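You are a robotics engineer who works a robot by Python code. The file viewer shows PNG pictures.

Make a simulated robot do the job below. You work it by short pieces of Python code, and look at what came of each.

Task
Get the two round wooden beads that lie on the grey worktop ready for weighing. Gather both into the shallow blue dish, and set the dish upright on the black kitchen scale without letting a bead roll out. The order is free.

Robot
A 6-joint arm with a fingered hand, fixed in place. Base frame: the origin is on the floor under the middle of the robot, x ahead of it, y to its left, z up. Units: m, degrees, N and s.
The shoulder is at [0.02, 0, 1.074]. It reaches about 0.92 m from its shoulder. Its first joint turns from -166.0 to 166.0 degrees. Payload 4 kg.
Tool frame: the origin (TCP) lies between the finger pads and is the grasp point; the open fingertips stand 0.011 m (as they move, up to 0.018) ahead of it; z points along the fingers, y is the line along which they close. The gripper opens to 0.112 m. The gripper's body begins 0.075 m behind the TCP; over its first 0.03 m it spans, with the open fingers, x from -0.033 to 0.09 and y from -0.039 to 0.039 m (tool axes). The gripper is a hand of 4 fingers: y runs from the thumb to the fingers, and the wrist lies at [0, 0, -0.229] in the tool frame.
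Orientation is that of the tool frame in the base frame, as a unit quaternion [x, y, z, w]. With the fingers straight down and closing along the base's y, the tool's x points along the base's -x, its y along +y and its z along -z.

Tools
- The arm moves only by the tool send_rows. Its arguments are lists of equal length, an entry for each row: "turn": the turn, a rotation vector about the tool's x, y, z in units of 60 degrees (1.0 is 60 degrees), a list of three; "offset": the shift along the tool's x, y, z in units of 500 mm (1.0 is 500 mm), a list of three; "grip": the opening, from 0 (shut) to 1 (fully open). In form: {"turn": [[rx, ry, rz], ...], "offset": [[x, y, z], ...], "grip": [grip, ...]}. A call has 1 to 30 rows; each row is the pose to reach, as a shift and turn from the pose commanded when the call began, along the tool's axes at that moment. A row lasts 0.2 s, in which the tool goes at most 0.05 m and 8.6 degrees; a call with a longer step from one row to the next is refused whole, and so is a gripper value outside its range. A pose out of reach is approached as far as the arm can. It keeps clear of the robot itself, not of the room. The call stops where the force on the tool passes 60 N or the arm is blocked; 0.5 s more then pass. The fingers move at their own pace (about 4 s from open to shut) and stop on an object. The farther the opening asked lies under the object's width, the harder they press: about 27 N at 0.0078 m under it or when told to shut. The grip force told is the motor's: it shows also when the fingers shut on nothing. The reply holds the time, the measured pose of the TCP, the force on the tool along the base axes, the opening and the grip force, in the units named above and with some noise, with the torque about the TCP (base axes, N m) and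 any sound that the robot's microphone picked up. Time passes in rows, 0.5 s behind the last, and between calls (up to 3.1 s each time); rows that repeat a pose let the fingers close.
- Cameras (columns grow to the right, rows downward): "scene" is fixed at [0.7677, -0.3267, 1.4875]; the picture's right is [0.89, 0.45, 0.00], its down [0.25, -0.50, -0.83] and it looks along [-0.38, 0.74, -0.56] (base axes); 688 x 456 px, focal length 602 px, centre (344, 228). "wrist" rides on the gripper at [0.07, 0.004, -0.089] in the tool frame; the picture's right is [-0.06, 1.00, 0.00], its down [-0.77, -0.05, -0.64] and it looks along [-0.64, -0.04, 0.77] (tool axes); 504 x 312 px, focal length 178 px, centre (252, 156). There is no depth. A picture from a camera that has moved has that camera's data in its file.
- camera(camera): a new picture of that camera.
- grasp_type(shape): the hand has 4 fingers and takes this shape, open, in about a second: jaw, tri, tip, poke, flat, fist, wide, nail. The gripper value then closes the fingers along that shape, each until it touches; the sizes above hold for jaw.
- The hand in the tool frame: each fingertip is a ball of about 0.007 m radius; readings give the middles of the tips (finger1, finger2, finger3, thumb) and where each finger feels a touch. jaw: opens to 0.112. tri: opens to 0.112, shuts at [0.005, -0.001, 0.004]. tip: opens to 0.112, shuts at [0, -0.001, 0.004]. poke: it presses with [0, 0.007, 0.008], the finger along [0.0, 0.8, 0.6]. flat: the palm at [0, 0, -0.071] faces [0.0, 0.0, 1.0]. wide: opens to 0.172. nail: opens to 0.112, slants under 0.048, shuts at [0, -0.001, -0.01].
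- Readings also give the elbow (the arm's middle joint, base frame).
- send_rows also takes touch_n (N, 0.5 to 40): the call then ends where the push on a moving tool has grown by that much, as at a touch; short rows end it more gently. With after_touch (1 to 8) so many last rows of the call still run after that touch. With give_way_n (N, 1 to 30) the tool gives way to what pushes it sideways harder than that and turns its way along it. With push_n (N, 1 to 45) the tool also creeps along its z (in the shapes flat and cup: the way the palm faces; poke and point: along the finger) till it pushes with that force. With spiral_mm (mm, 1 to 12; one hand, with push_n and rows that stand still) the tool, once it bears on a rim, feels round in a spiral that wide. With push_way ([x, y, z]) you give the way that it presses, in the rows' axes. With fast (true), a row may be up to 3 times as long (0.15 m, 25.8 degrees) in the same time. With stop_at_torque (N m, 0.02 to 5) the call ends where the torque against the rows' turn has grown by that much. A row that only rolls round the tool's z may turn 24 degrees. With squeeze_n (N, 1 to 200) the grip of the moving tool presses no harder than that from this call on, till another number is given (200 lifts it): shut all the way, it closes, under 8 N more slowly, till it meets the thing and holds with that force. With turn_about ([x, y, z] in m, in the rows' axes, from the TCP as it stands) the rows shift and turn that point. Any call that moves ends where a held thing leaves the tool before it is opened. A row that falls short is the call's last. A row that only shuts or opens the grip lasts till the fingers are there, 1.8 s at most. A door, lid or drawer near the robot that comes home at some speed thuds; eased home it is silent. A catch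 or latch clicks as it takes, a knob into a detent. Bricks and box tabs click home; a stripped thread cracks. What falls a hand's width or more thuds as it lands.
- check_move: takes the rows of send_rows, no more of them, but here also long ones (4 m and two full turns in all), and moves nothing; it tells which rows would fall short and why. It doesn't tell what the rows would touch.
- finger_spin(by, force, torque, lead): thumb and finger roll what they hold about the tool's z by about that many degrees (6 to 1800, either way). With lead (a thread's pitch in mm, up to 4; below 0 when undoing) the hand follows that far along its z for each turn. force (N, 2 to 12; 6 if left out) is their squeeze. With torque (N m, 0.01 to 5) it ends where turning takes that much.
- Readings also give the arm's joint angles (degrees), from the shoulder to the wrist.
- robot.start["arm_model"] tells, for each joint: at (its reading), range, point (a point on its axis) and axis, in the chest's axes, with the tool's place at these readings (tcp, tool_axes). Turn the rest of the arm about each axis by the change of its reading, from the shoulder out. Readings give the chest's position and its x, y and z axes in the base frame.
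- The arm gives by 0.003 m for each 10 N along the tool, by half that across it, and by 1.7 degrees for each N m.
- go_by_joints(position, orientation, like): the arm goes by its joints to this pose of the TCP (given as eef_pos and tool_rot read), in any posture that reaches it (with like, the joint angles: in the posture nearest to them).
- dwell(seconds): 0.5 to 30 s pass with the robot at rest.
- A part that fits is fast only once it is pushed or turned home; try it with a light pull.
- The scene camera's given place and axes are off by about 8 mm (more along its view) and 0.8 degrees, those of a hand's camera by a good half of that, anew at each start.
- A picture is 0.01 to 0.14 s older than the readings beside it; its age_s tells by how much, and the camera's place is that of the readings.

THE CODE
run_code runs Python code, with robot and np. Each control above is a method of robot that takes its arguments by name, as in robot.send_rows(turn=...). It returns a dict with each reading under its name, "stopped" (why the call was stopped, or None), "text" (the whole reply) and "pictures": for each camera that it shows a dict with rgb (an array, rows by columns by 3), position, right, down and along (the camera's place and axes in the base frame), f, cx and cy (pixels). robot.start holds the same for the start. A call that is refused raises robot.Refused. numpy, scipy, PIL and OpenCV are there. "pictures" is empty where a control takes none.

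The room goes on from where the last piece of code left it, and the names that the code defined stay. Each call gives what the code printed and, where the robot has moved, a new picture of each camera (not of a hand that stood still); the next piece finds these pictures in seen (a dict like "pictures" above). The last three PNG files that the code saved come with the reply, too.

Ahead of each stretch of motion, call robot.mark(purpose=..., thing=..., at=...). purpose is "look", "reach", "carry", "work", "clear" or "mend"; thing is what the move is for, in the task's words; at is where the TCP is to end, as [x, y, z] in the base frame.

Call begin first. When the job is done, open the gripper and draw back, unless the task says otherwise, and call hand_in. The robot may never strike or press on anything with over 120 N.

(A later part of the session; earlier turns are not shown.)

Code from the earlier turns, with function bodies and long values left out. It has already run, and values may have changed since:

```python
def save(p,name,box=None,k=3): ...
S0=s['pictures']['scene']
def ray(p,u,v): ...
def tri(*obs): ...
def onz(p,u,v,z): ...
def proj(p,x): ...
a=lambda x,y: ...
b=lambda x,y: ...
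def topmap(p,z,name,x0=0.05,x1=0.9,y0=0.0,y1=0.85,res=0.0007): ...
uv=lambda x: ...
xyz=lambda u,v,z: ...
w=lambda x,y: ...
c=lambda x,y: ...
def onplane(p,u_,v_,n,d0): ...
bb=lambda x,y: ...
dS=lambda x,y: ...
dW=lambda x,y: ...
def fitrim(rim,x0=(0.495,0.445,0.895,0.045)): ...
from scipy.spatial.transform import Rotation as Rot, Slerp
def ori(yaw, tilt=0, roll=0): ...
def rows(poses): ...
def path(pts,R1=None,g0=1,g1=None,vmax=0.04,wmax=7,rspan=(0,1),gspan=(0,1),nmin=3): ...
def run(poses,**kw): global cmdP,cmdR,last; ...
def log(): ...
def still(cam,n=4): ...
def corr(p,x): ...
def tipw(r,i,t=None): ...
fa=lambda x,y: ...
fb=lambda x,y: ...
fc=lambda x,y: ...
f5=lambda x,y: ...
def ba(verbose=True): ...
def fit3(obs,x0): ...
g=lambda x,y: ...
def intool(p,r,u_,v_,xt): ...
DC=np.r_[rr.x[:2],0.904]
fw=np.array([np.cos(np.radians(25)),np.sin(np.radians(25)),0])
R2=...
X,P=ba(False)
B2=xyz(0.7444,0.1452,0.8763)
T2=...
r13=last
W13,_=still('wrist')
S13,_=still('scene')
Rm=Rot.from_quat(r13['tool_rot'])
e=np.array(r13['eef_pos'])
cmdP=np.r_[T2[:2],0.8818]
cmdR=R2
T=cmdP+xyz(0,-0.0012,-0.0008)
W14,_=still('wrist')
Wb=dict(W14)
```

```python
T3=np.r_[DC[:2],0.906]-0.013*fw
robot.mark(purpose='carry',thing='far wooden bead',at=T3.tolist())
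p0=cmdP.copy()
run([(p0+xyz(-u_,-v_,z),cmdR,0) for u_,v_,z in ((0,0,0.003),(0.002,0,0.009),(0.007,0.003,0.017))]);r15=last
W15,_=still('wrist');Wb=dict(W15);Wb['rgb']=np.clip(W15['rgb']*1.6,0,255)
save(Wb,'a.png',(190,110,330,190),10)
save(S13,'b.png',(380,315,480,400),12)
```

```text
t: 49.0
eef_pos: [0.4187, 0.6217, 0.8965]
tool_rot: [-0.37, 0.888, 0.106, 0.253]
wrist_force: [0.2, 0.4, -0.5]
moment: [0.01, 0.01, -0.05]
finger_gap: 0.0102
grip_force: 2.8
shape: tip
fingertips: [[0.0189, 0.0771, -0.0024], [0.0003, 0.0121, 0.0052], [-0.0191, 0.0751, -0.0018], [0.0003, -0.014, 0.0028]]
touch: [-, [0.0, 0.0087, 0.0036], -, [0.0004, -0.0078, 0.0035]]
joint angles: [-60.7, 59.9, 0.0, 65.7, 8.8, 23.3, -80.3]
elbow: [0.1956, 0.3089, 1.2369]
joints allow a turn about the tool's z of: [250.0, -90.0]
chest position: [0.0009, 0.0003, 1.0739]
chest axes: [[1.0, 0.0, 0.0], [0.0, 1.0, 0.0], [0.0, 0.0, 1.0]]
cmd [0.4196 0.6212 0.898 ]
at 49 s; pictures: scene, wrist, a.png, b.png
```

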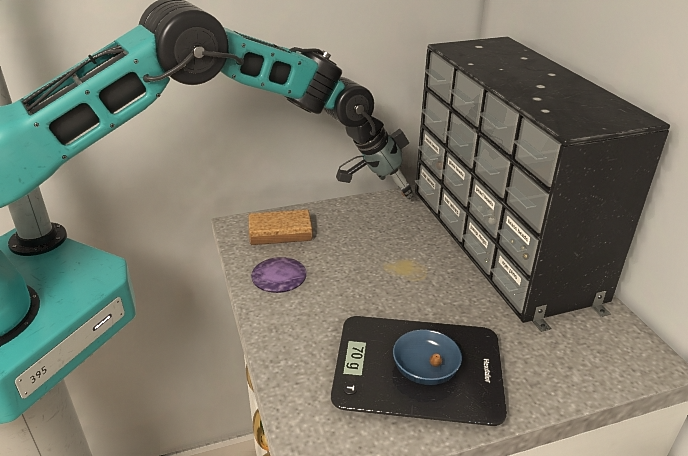

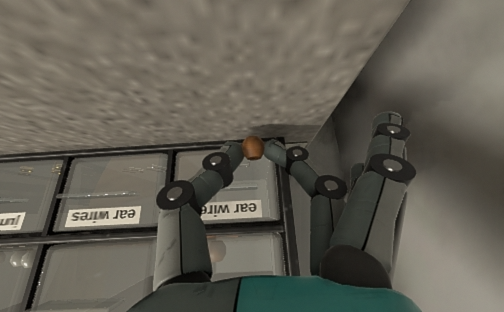

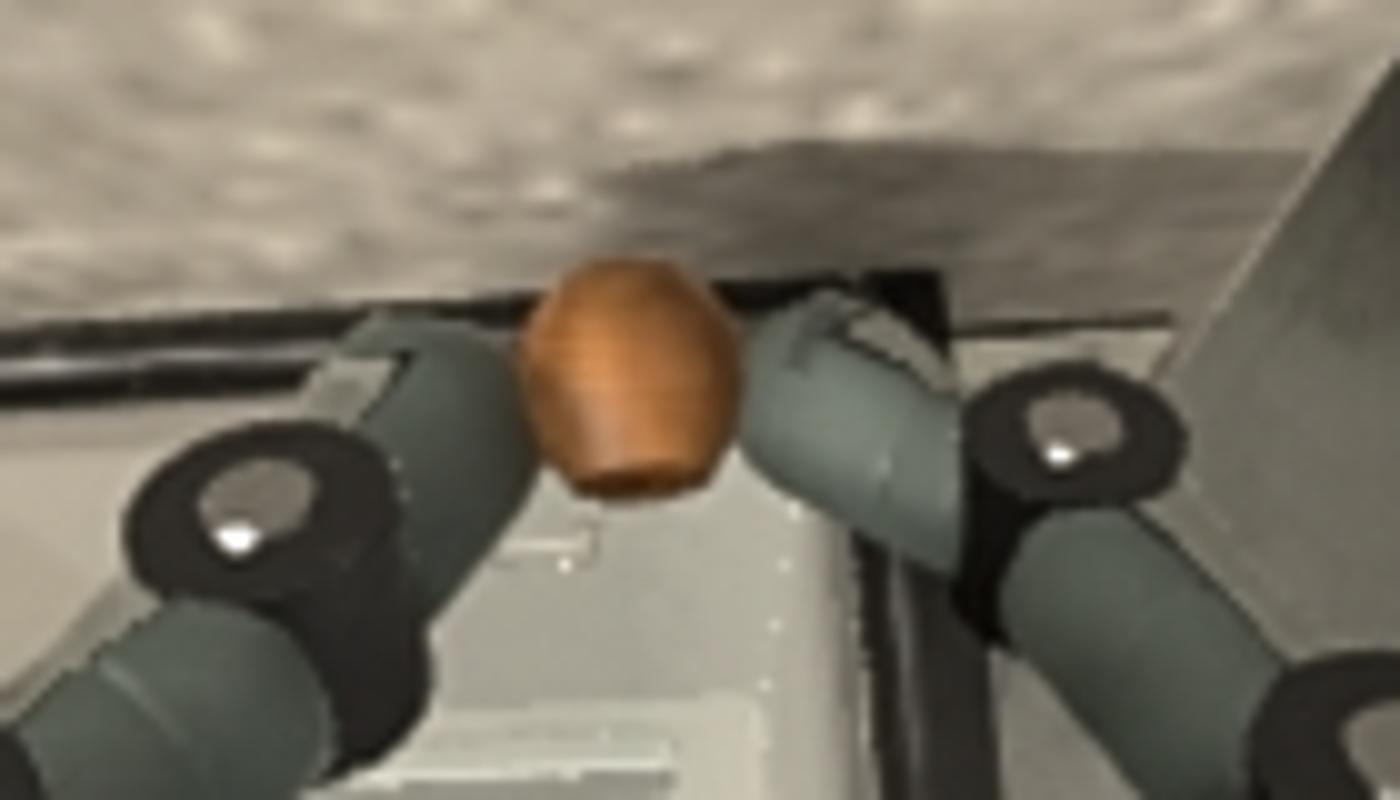

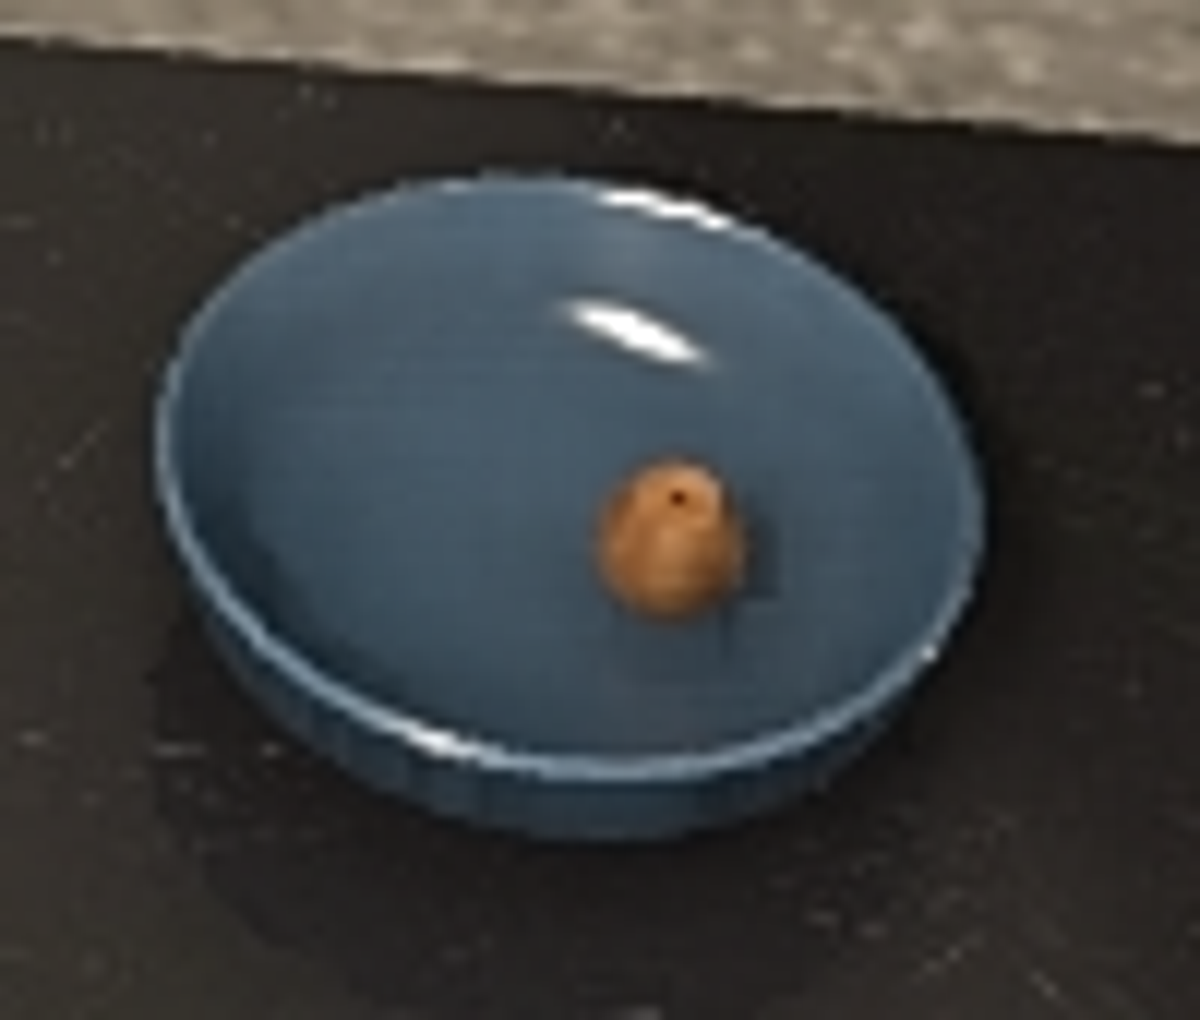

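```python
R3=ori(25,14);T3=np.r_[DC[:2],0.906]-0.012*fw
ps=path([xyz(0.675,0.07,0.912),xyz(0.615,-0.12,0.938),T3+[0,0,0.04],T3+[0,0,0.018]],R3,g0=0,rspan=(0.2,0.9),vmax=0.035)
print(np.array([uv(p) for p,_,_ in ps]))
run(ps);
```

```text
[[ 0.7307  0.1362  0.8992]
 [ 0.7227  0.1261  0.9011]
 [ 0.7125  0.1122  0.9036]
 [ 0.7006  0.0945  0.9067]
 [ 0.6876  0.0731  0.9103]
 [ 0.6744  0.0483  0.9143]
 [ 0.6616  0.0204  0.9185]
 [ 0.65   -0.01    0.9229]
 [ 0.6396 -0.0421  0.9273]
 [ 0.6297 -0.0748  0.9314]
 [ 0.6203 -0.1073  0.9349]
 [ 0.6116 -0.1389  0.938 ]
 [ 0.6039 -0.1688  0.9403]
 [ 0.5972 -0.1964  0.942 ]
 [ 0.5915 -0.221   0.9426]
 [ 0.5866 -0.2419  0.9414]
 [ 0.5827 -0.2585  0.938 ]
 [ 0.5802 -0.2694  0.9316]
 [ 0.5795 -0.2723  0.924 ]]
t: 53.2
eef_pos: [0.603, 0.2186, 0.9257]
tool_rot: [-0.217, 0.969, 0.027, 0.116]
wrist_force: [0.5, -0.3, 0.1]
moment: [0.0, 0.0, -0.03]
finger_gap: 0.0102
grip_force: 2.6
shape: tip
fingertips: [[0.0191, 0.0757, -0.0032], [0.0003, 0.0121, 0.0052], [-0.019, 0.0764, -0.0018], [0.0003, -0.014, 0.0028]]
touch: [-, [0.0, 0.0085, 0.0039], -, [0.0002, -0.0083, 0.0037]]
joint angles: [-19.9, 47.5, 0.0, 81.6, -1.6, 37.2, -94.1]
elbow: [0.3125, 0.1064, 1.308]
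joints allow a turn about the tool's z of: [260.0, -70.0]
chest position: [0.001, 0.0003, 1.0739]
chest axes: [[1.0, 0.0, -0.0001], [0.0, 1.0, 0.0], [0.0001, 0.0, 1.0]]
cmd [0.6023 0.2172 0.924 ]
at 53 s; pictures: scene, wrist
```

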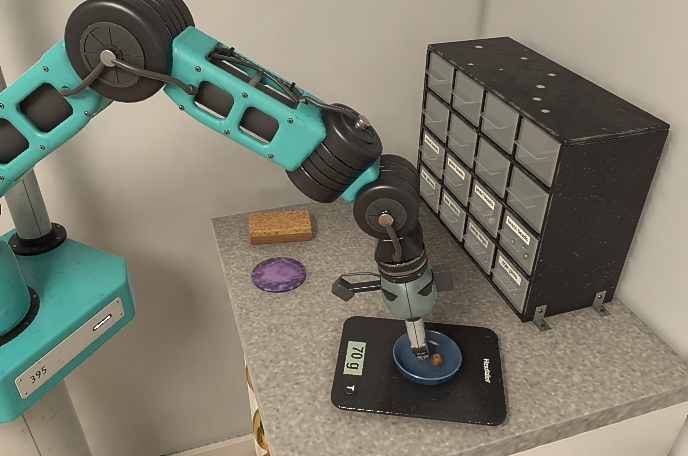

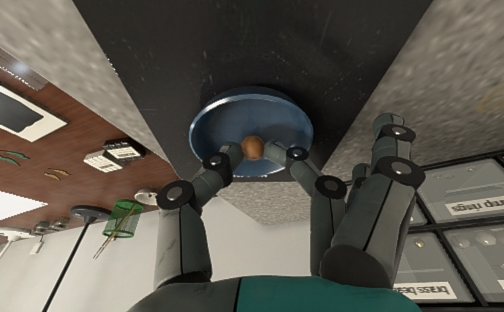

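```python
run([(T3+[0,0,z],cmdR,0) for z in (0.014,0.010,0.0065,0.0045,0.003,0.0015,0,-0.0015,-0.003,-0.0045)],touch_n=1.2);
```

```text
t: 55.6
eef_pos: [0.6033, 0.2183, 0.906]
tool_rot: [-0.217, 0.969, 0.026, 0.116]
wrist_force: [-0.2, -0.4, 0.9]
moment: [-0.01, -0.01, 0.03]
finger_gap: 0.0102
grip_force: 2.7
shape: tip
fingertips: [[0.0191, 0.0757, -0.0032], [0.0003, 0.0121, 0.0052], [-0.019, 0.0764, -0.0018], [0.0003, -0.014, 0.0028]]
touch: [-, [-0.0009, 0.0086, 0.0041], -, [-0.0001, -0.0084, 0.0042]]
joint angles: [-19.8, 49.1, 0.0, 82.5, -1.6, 34.7, -94.2]
elbow: [0.3194, 0.1076, 1.2994]
joints allow a turn about the tool's z of: [260.0, -70.0]
chest position: [0.0009, 0.0003, 1.0739]
chest axes: [[1.0, 0.0, 0.0], [0.0, 1.0, 0.0], [0.0, 0.0, 1.0]]
stopped in row 10: the force on the tool changed by as much as was asked; the commanded pose now lies on the row's line, as far along as the tool got
cmd [0.6033 0.2183 0.906 ]
at 56 s; pictures: scene, wrist
```

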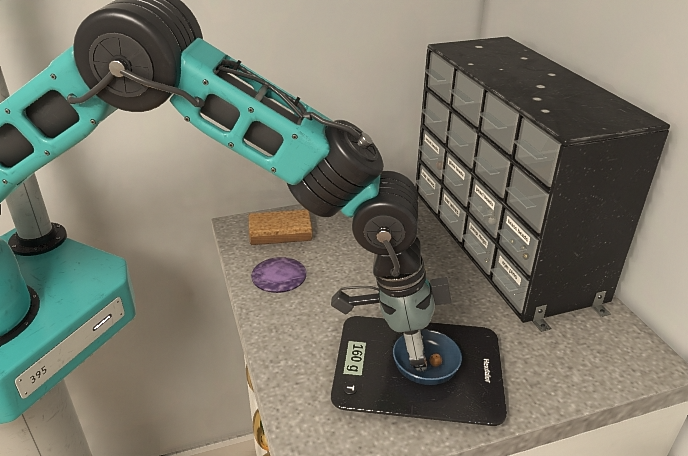

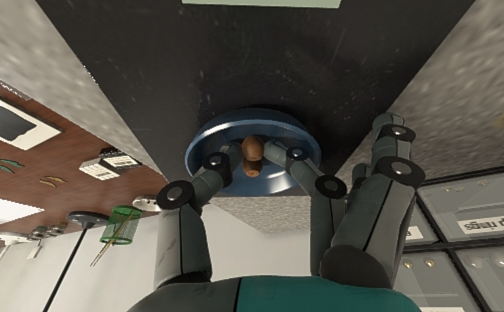

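```python
cmdP=np.r_[T3[:2],0.906];cmdR=R3;p0=cmdP.copy();end=np.array([0.535,0.215,1.04])
robot.mark(purpose='clear',thing='far wooden bead',at=end.tolist())
pre=[(p0,cmdR,0.16),(p0,cmdR,0.21)]+[(p0+[0,0,z],cmdR,0.21) for z in (0.002,0.007,0.015,0.025)]
cmdP=p0+[0,0,0.025];ps=path([p0+[-0.005,0,0.08],end],g0=0.21,g1=1,gspan=(0.15,0.4),vmax=0.026);cmdP=p0
run(pre+ps);
```

```text
t: 60.1
eef_pos: [0.5343, 0.2167, 1.0378]
tool_rot: [-0.216, 0.969, 0.026, 0.117]
wrist_force: [0.1, 0.4, 0.8]
moment: [0.01, -0.01, 0.01]
finger_gap: 0.1014
grip_force: 0.0
shape: tip
fingertips: [[0.019, 0.0845, -0.0093], [-0.0004, 0.0613, 0.0033], [-0.0189, 0.0853, -0.009], [0.0007, -0.06, 0.0026]]
joint angles: [-22.3, 30.4, 0.0, 92.0, -0.9, 43.9, -92.0]
elbow: [0.2319, 0.0881, 1.3879]
joints allow a turn about the tool's z of: [260.0, -80.0]
chest position: [0.0009, 0.0003, 1.0739]
chest axes: [[1.0, 0.0, 0.0], [0.0, 1.0, 0.0], [0.0, 0.0, 1.0]]
cmd [0.535 0.215 1.04 ]
at 60 s; pictures: scene, wrist
```

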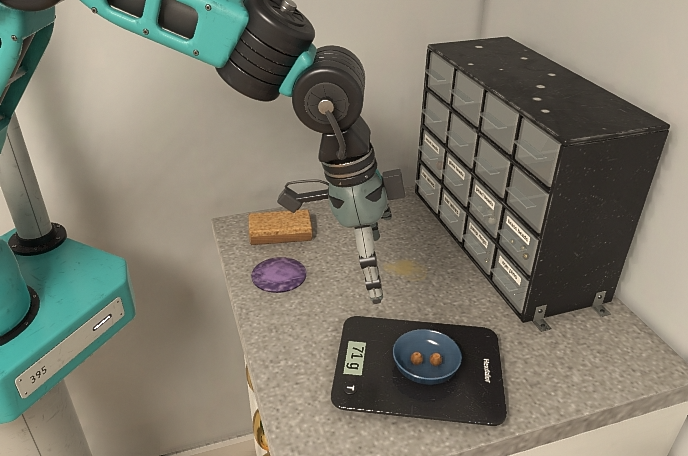

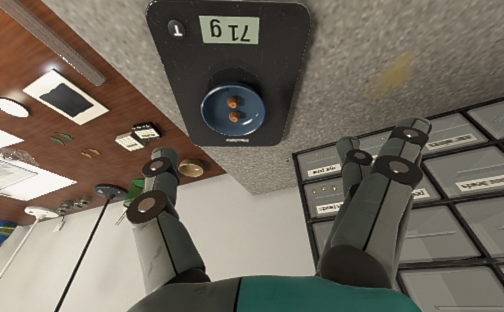

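```python
SF,_=still('scene')
save(SF,'a.png',(320,300,520,440),6)
d=np.abs(SF['rgb']*np.mean(S0['rgb'][:,520:])/np.mean(SF['rgb'][:,520:])-np.asarray(S0['rgb'],float))
save(dict(rgb=np.clip(d*3,0,255)),'b.png',None,2)
```

```text
at 60 s; pictures: a.png, b.png
```

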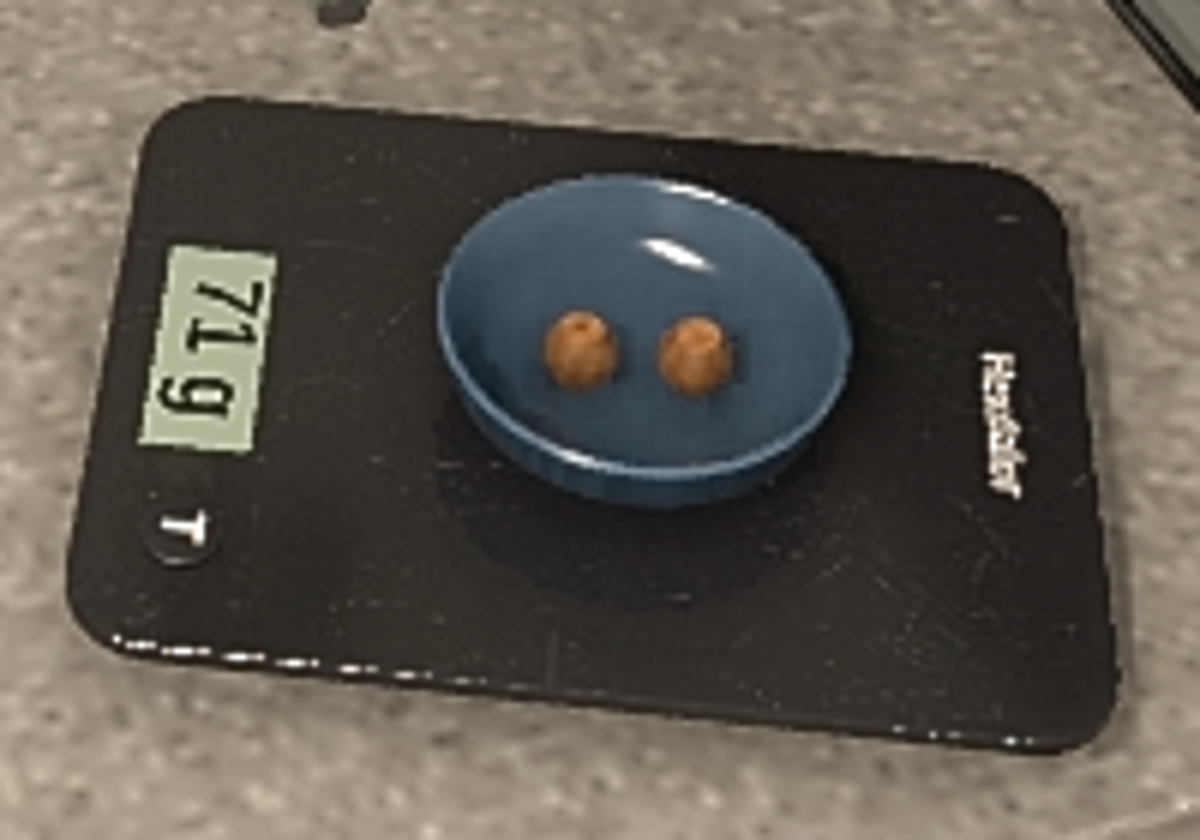

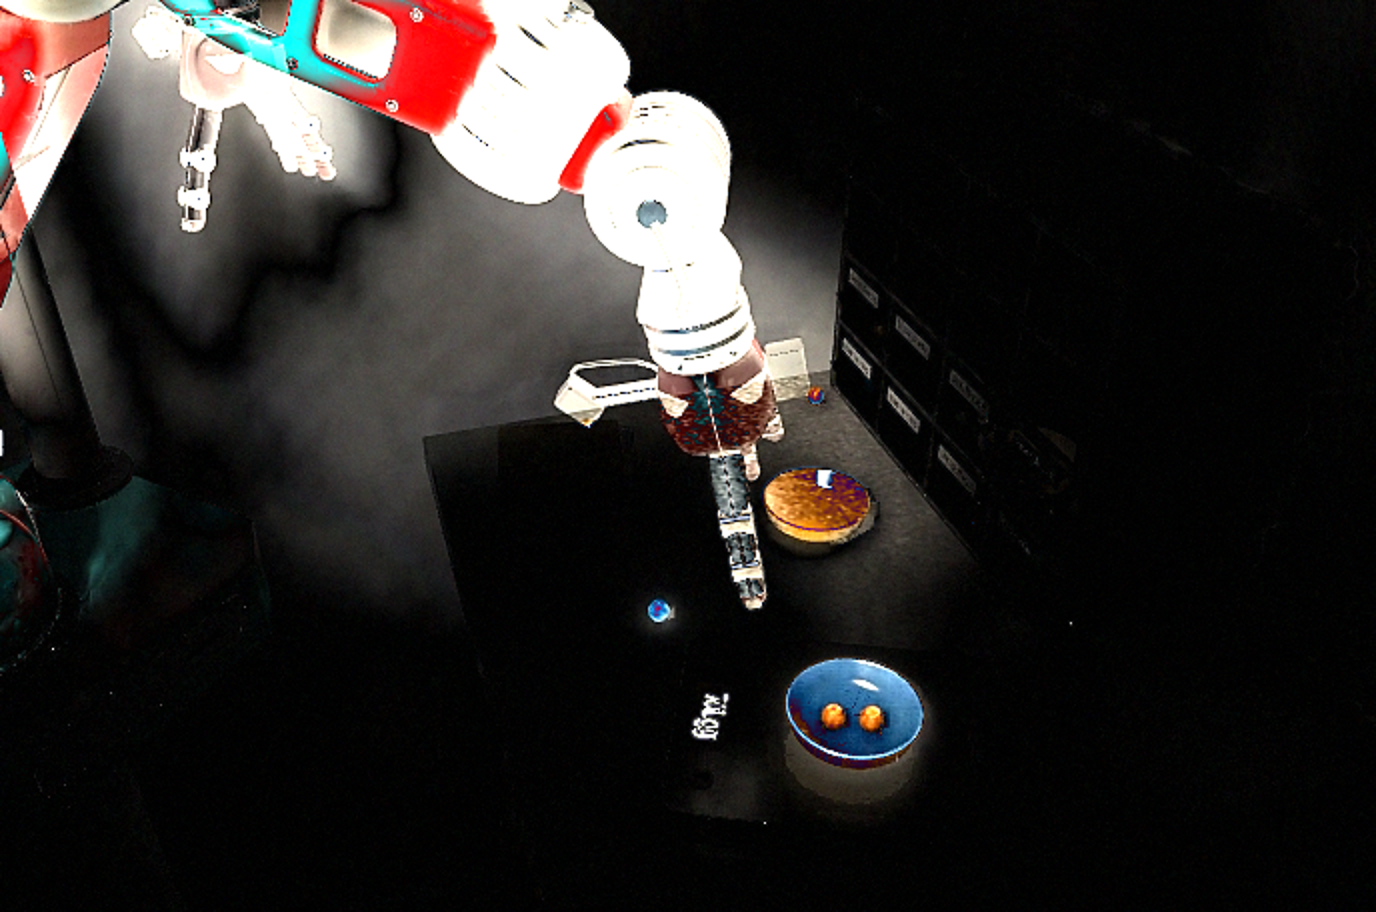

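Request:
hand_in()

```text
Handed in.
```

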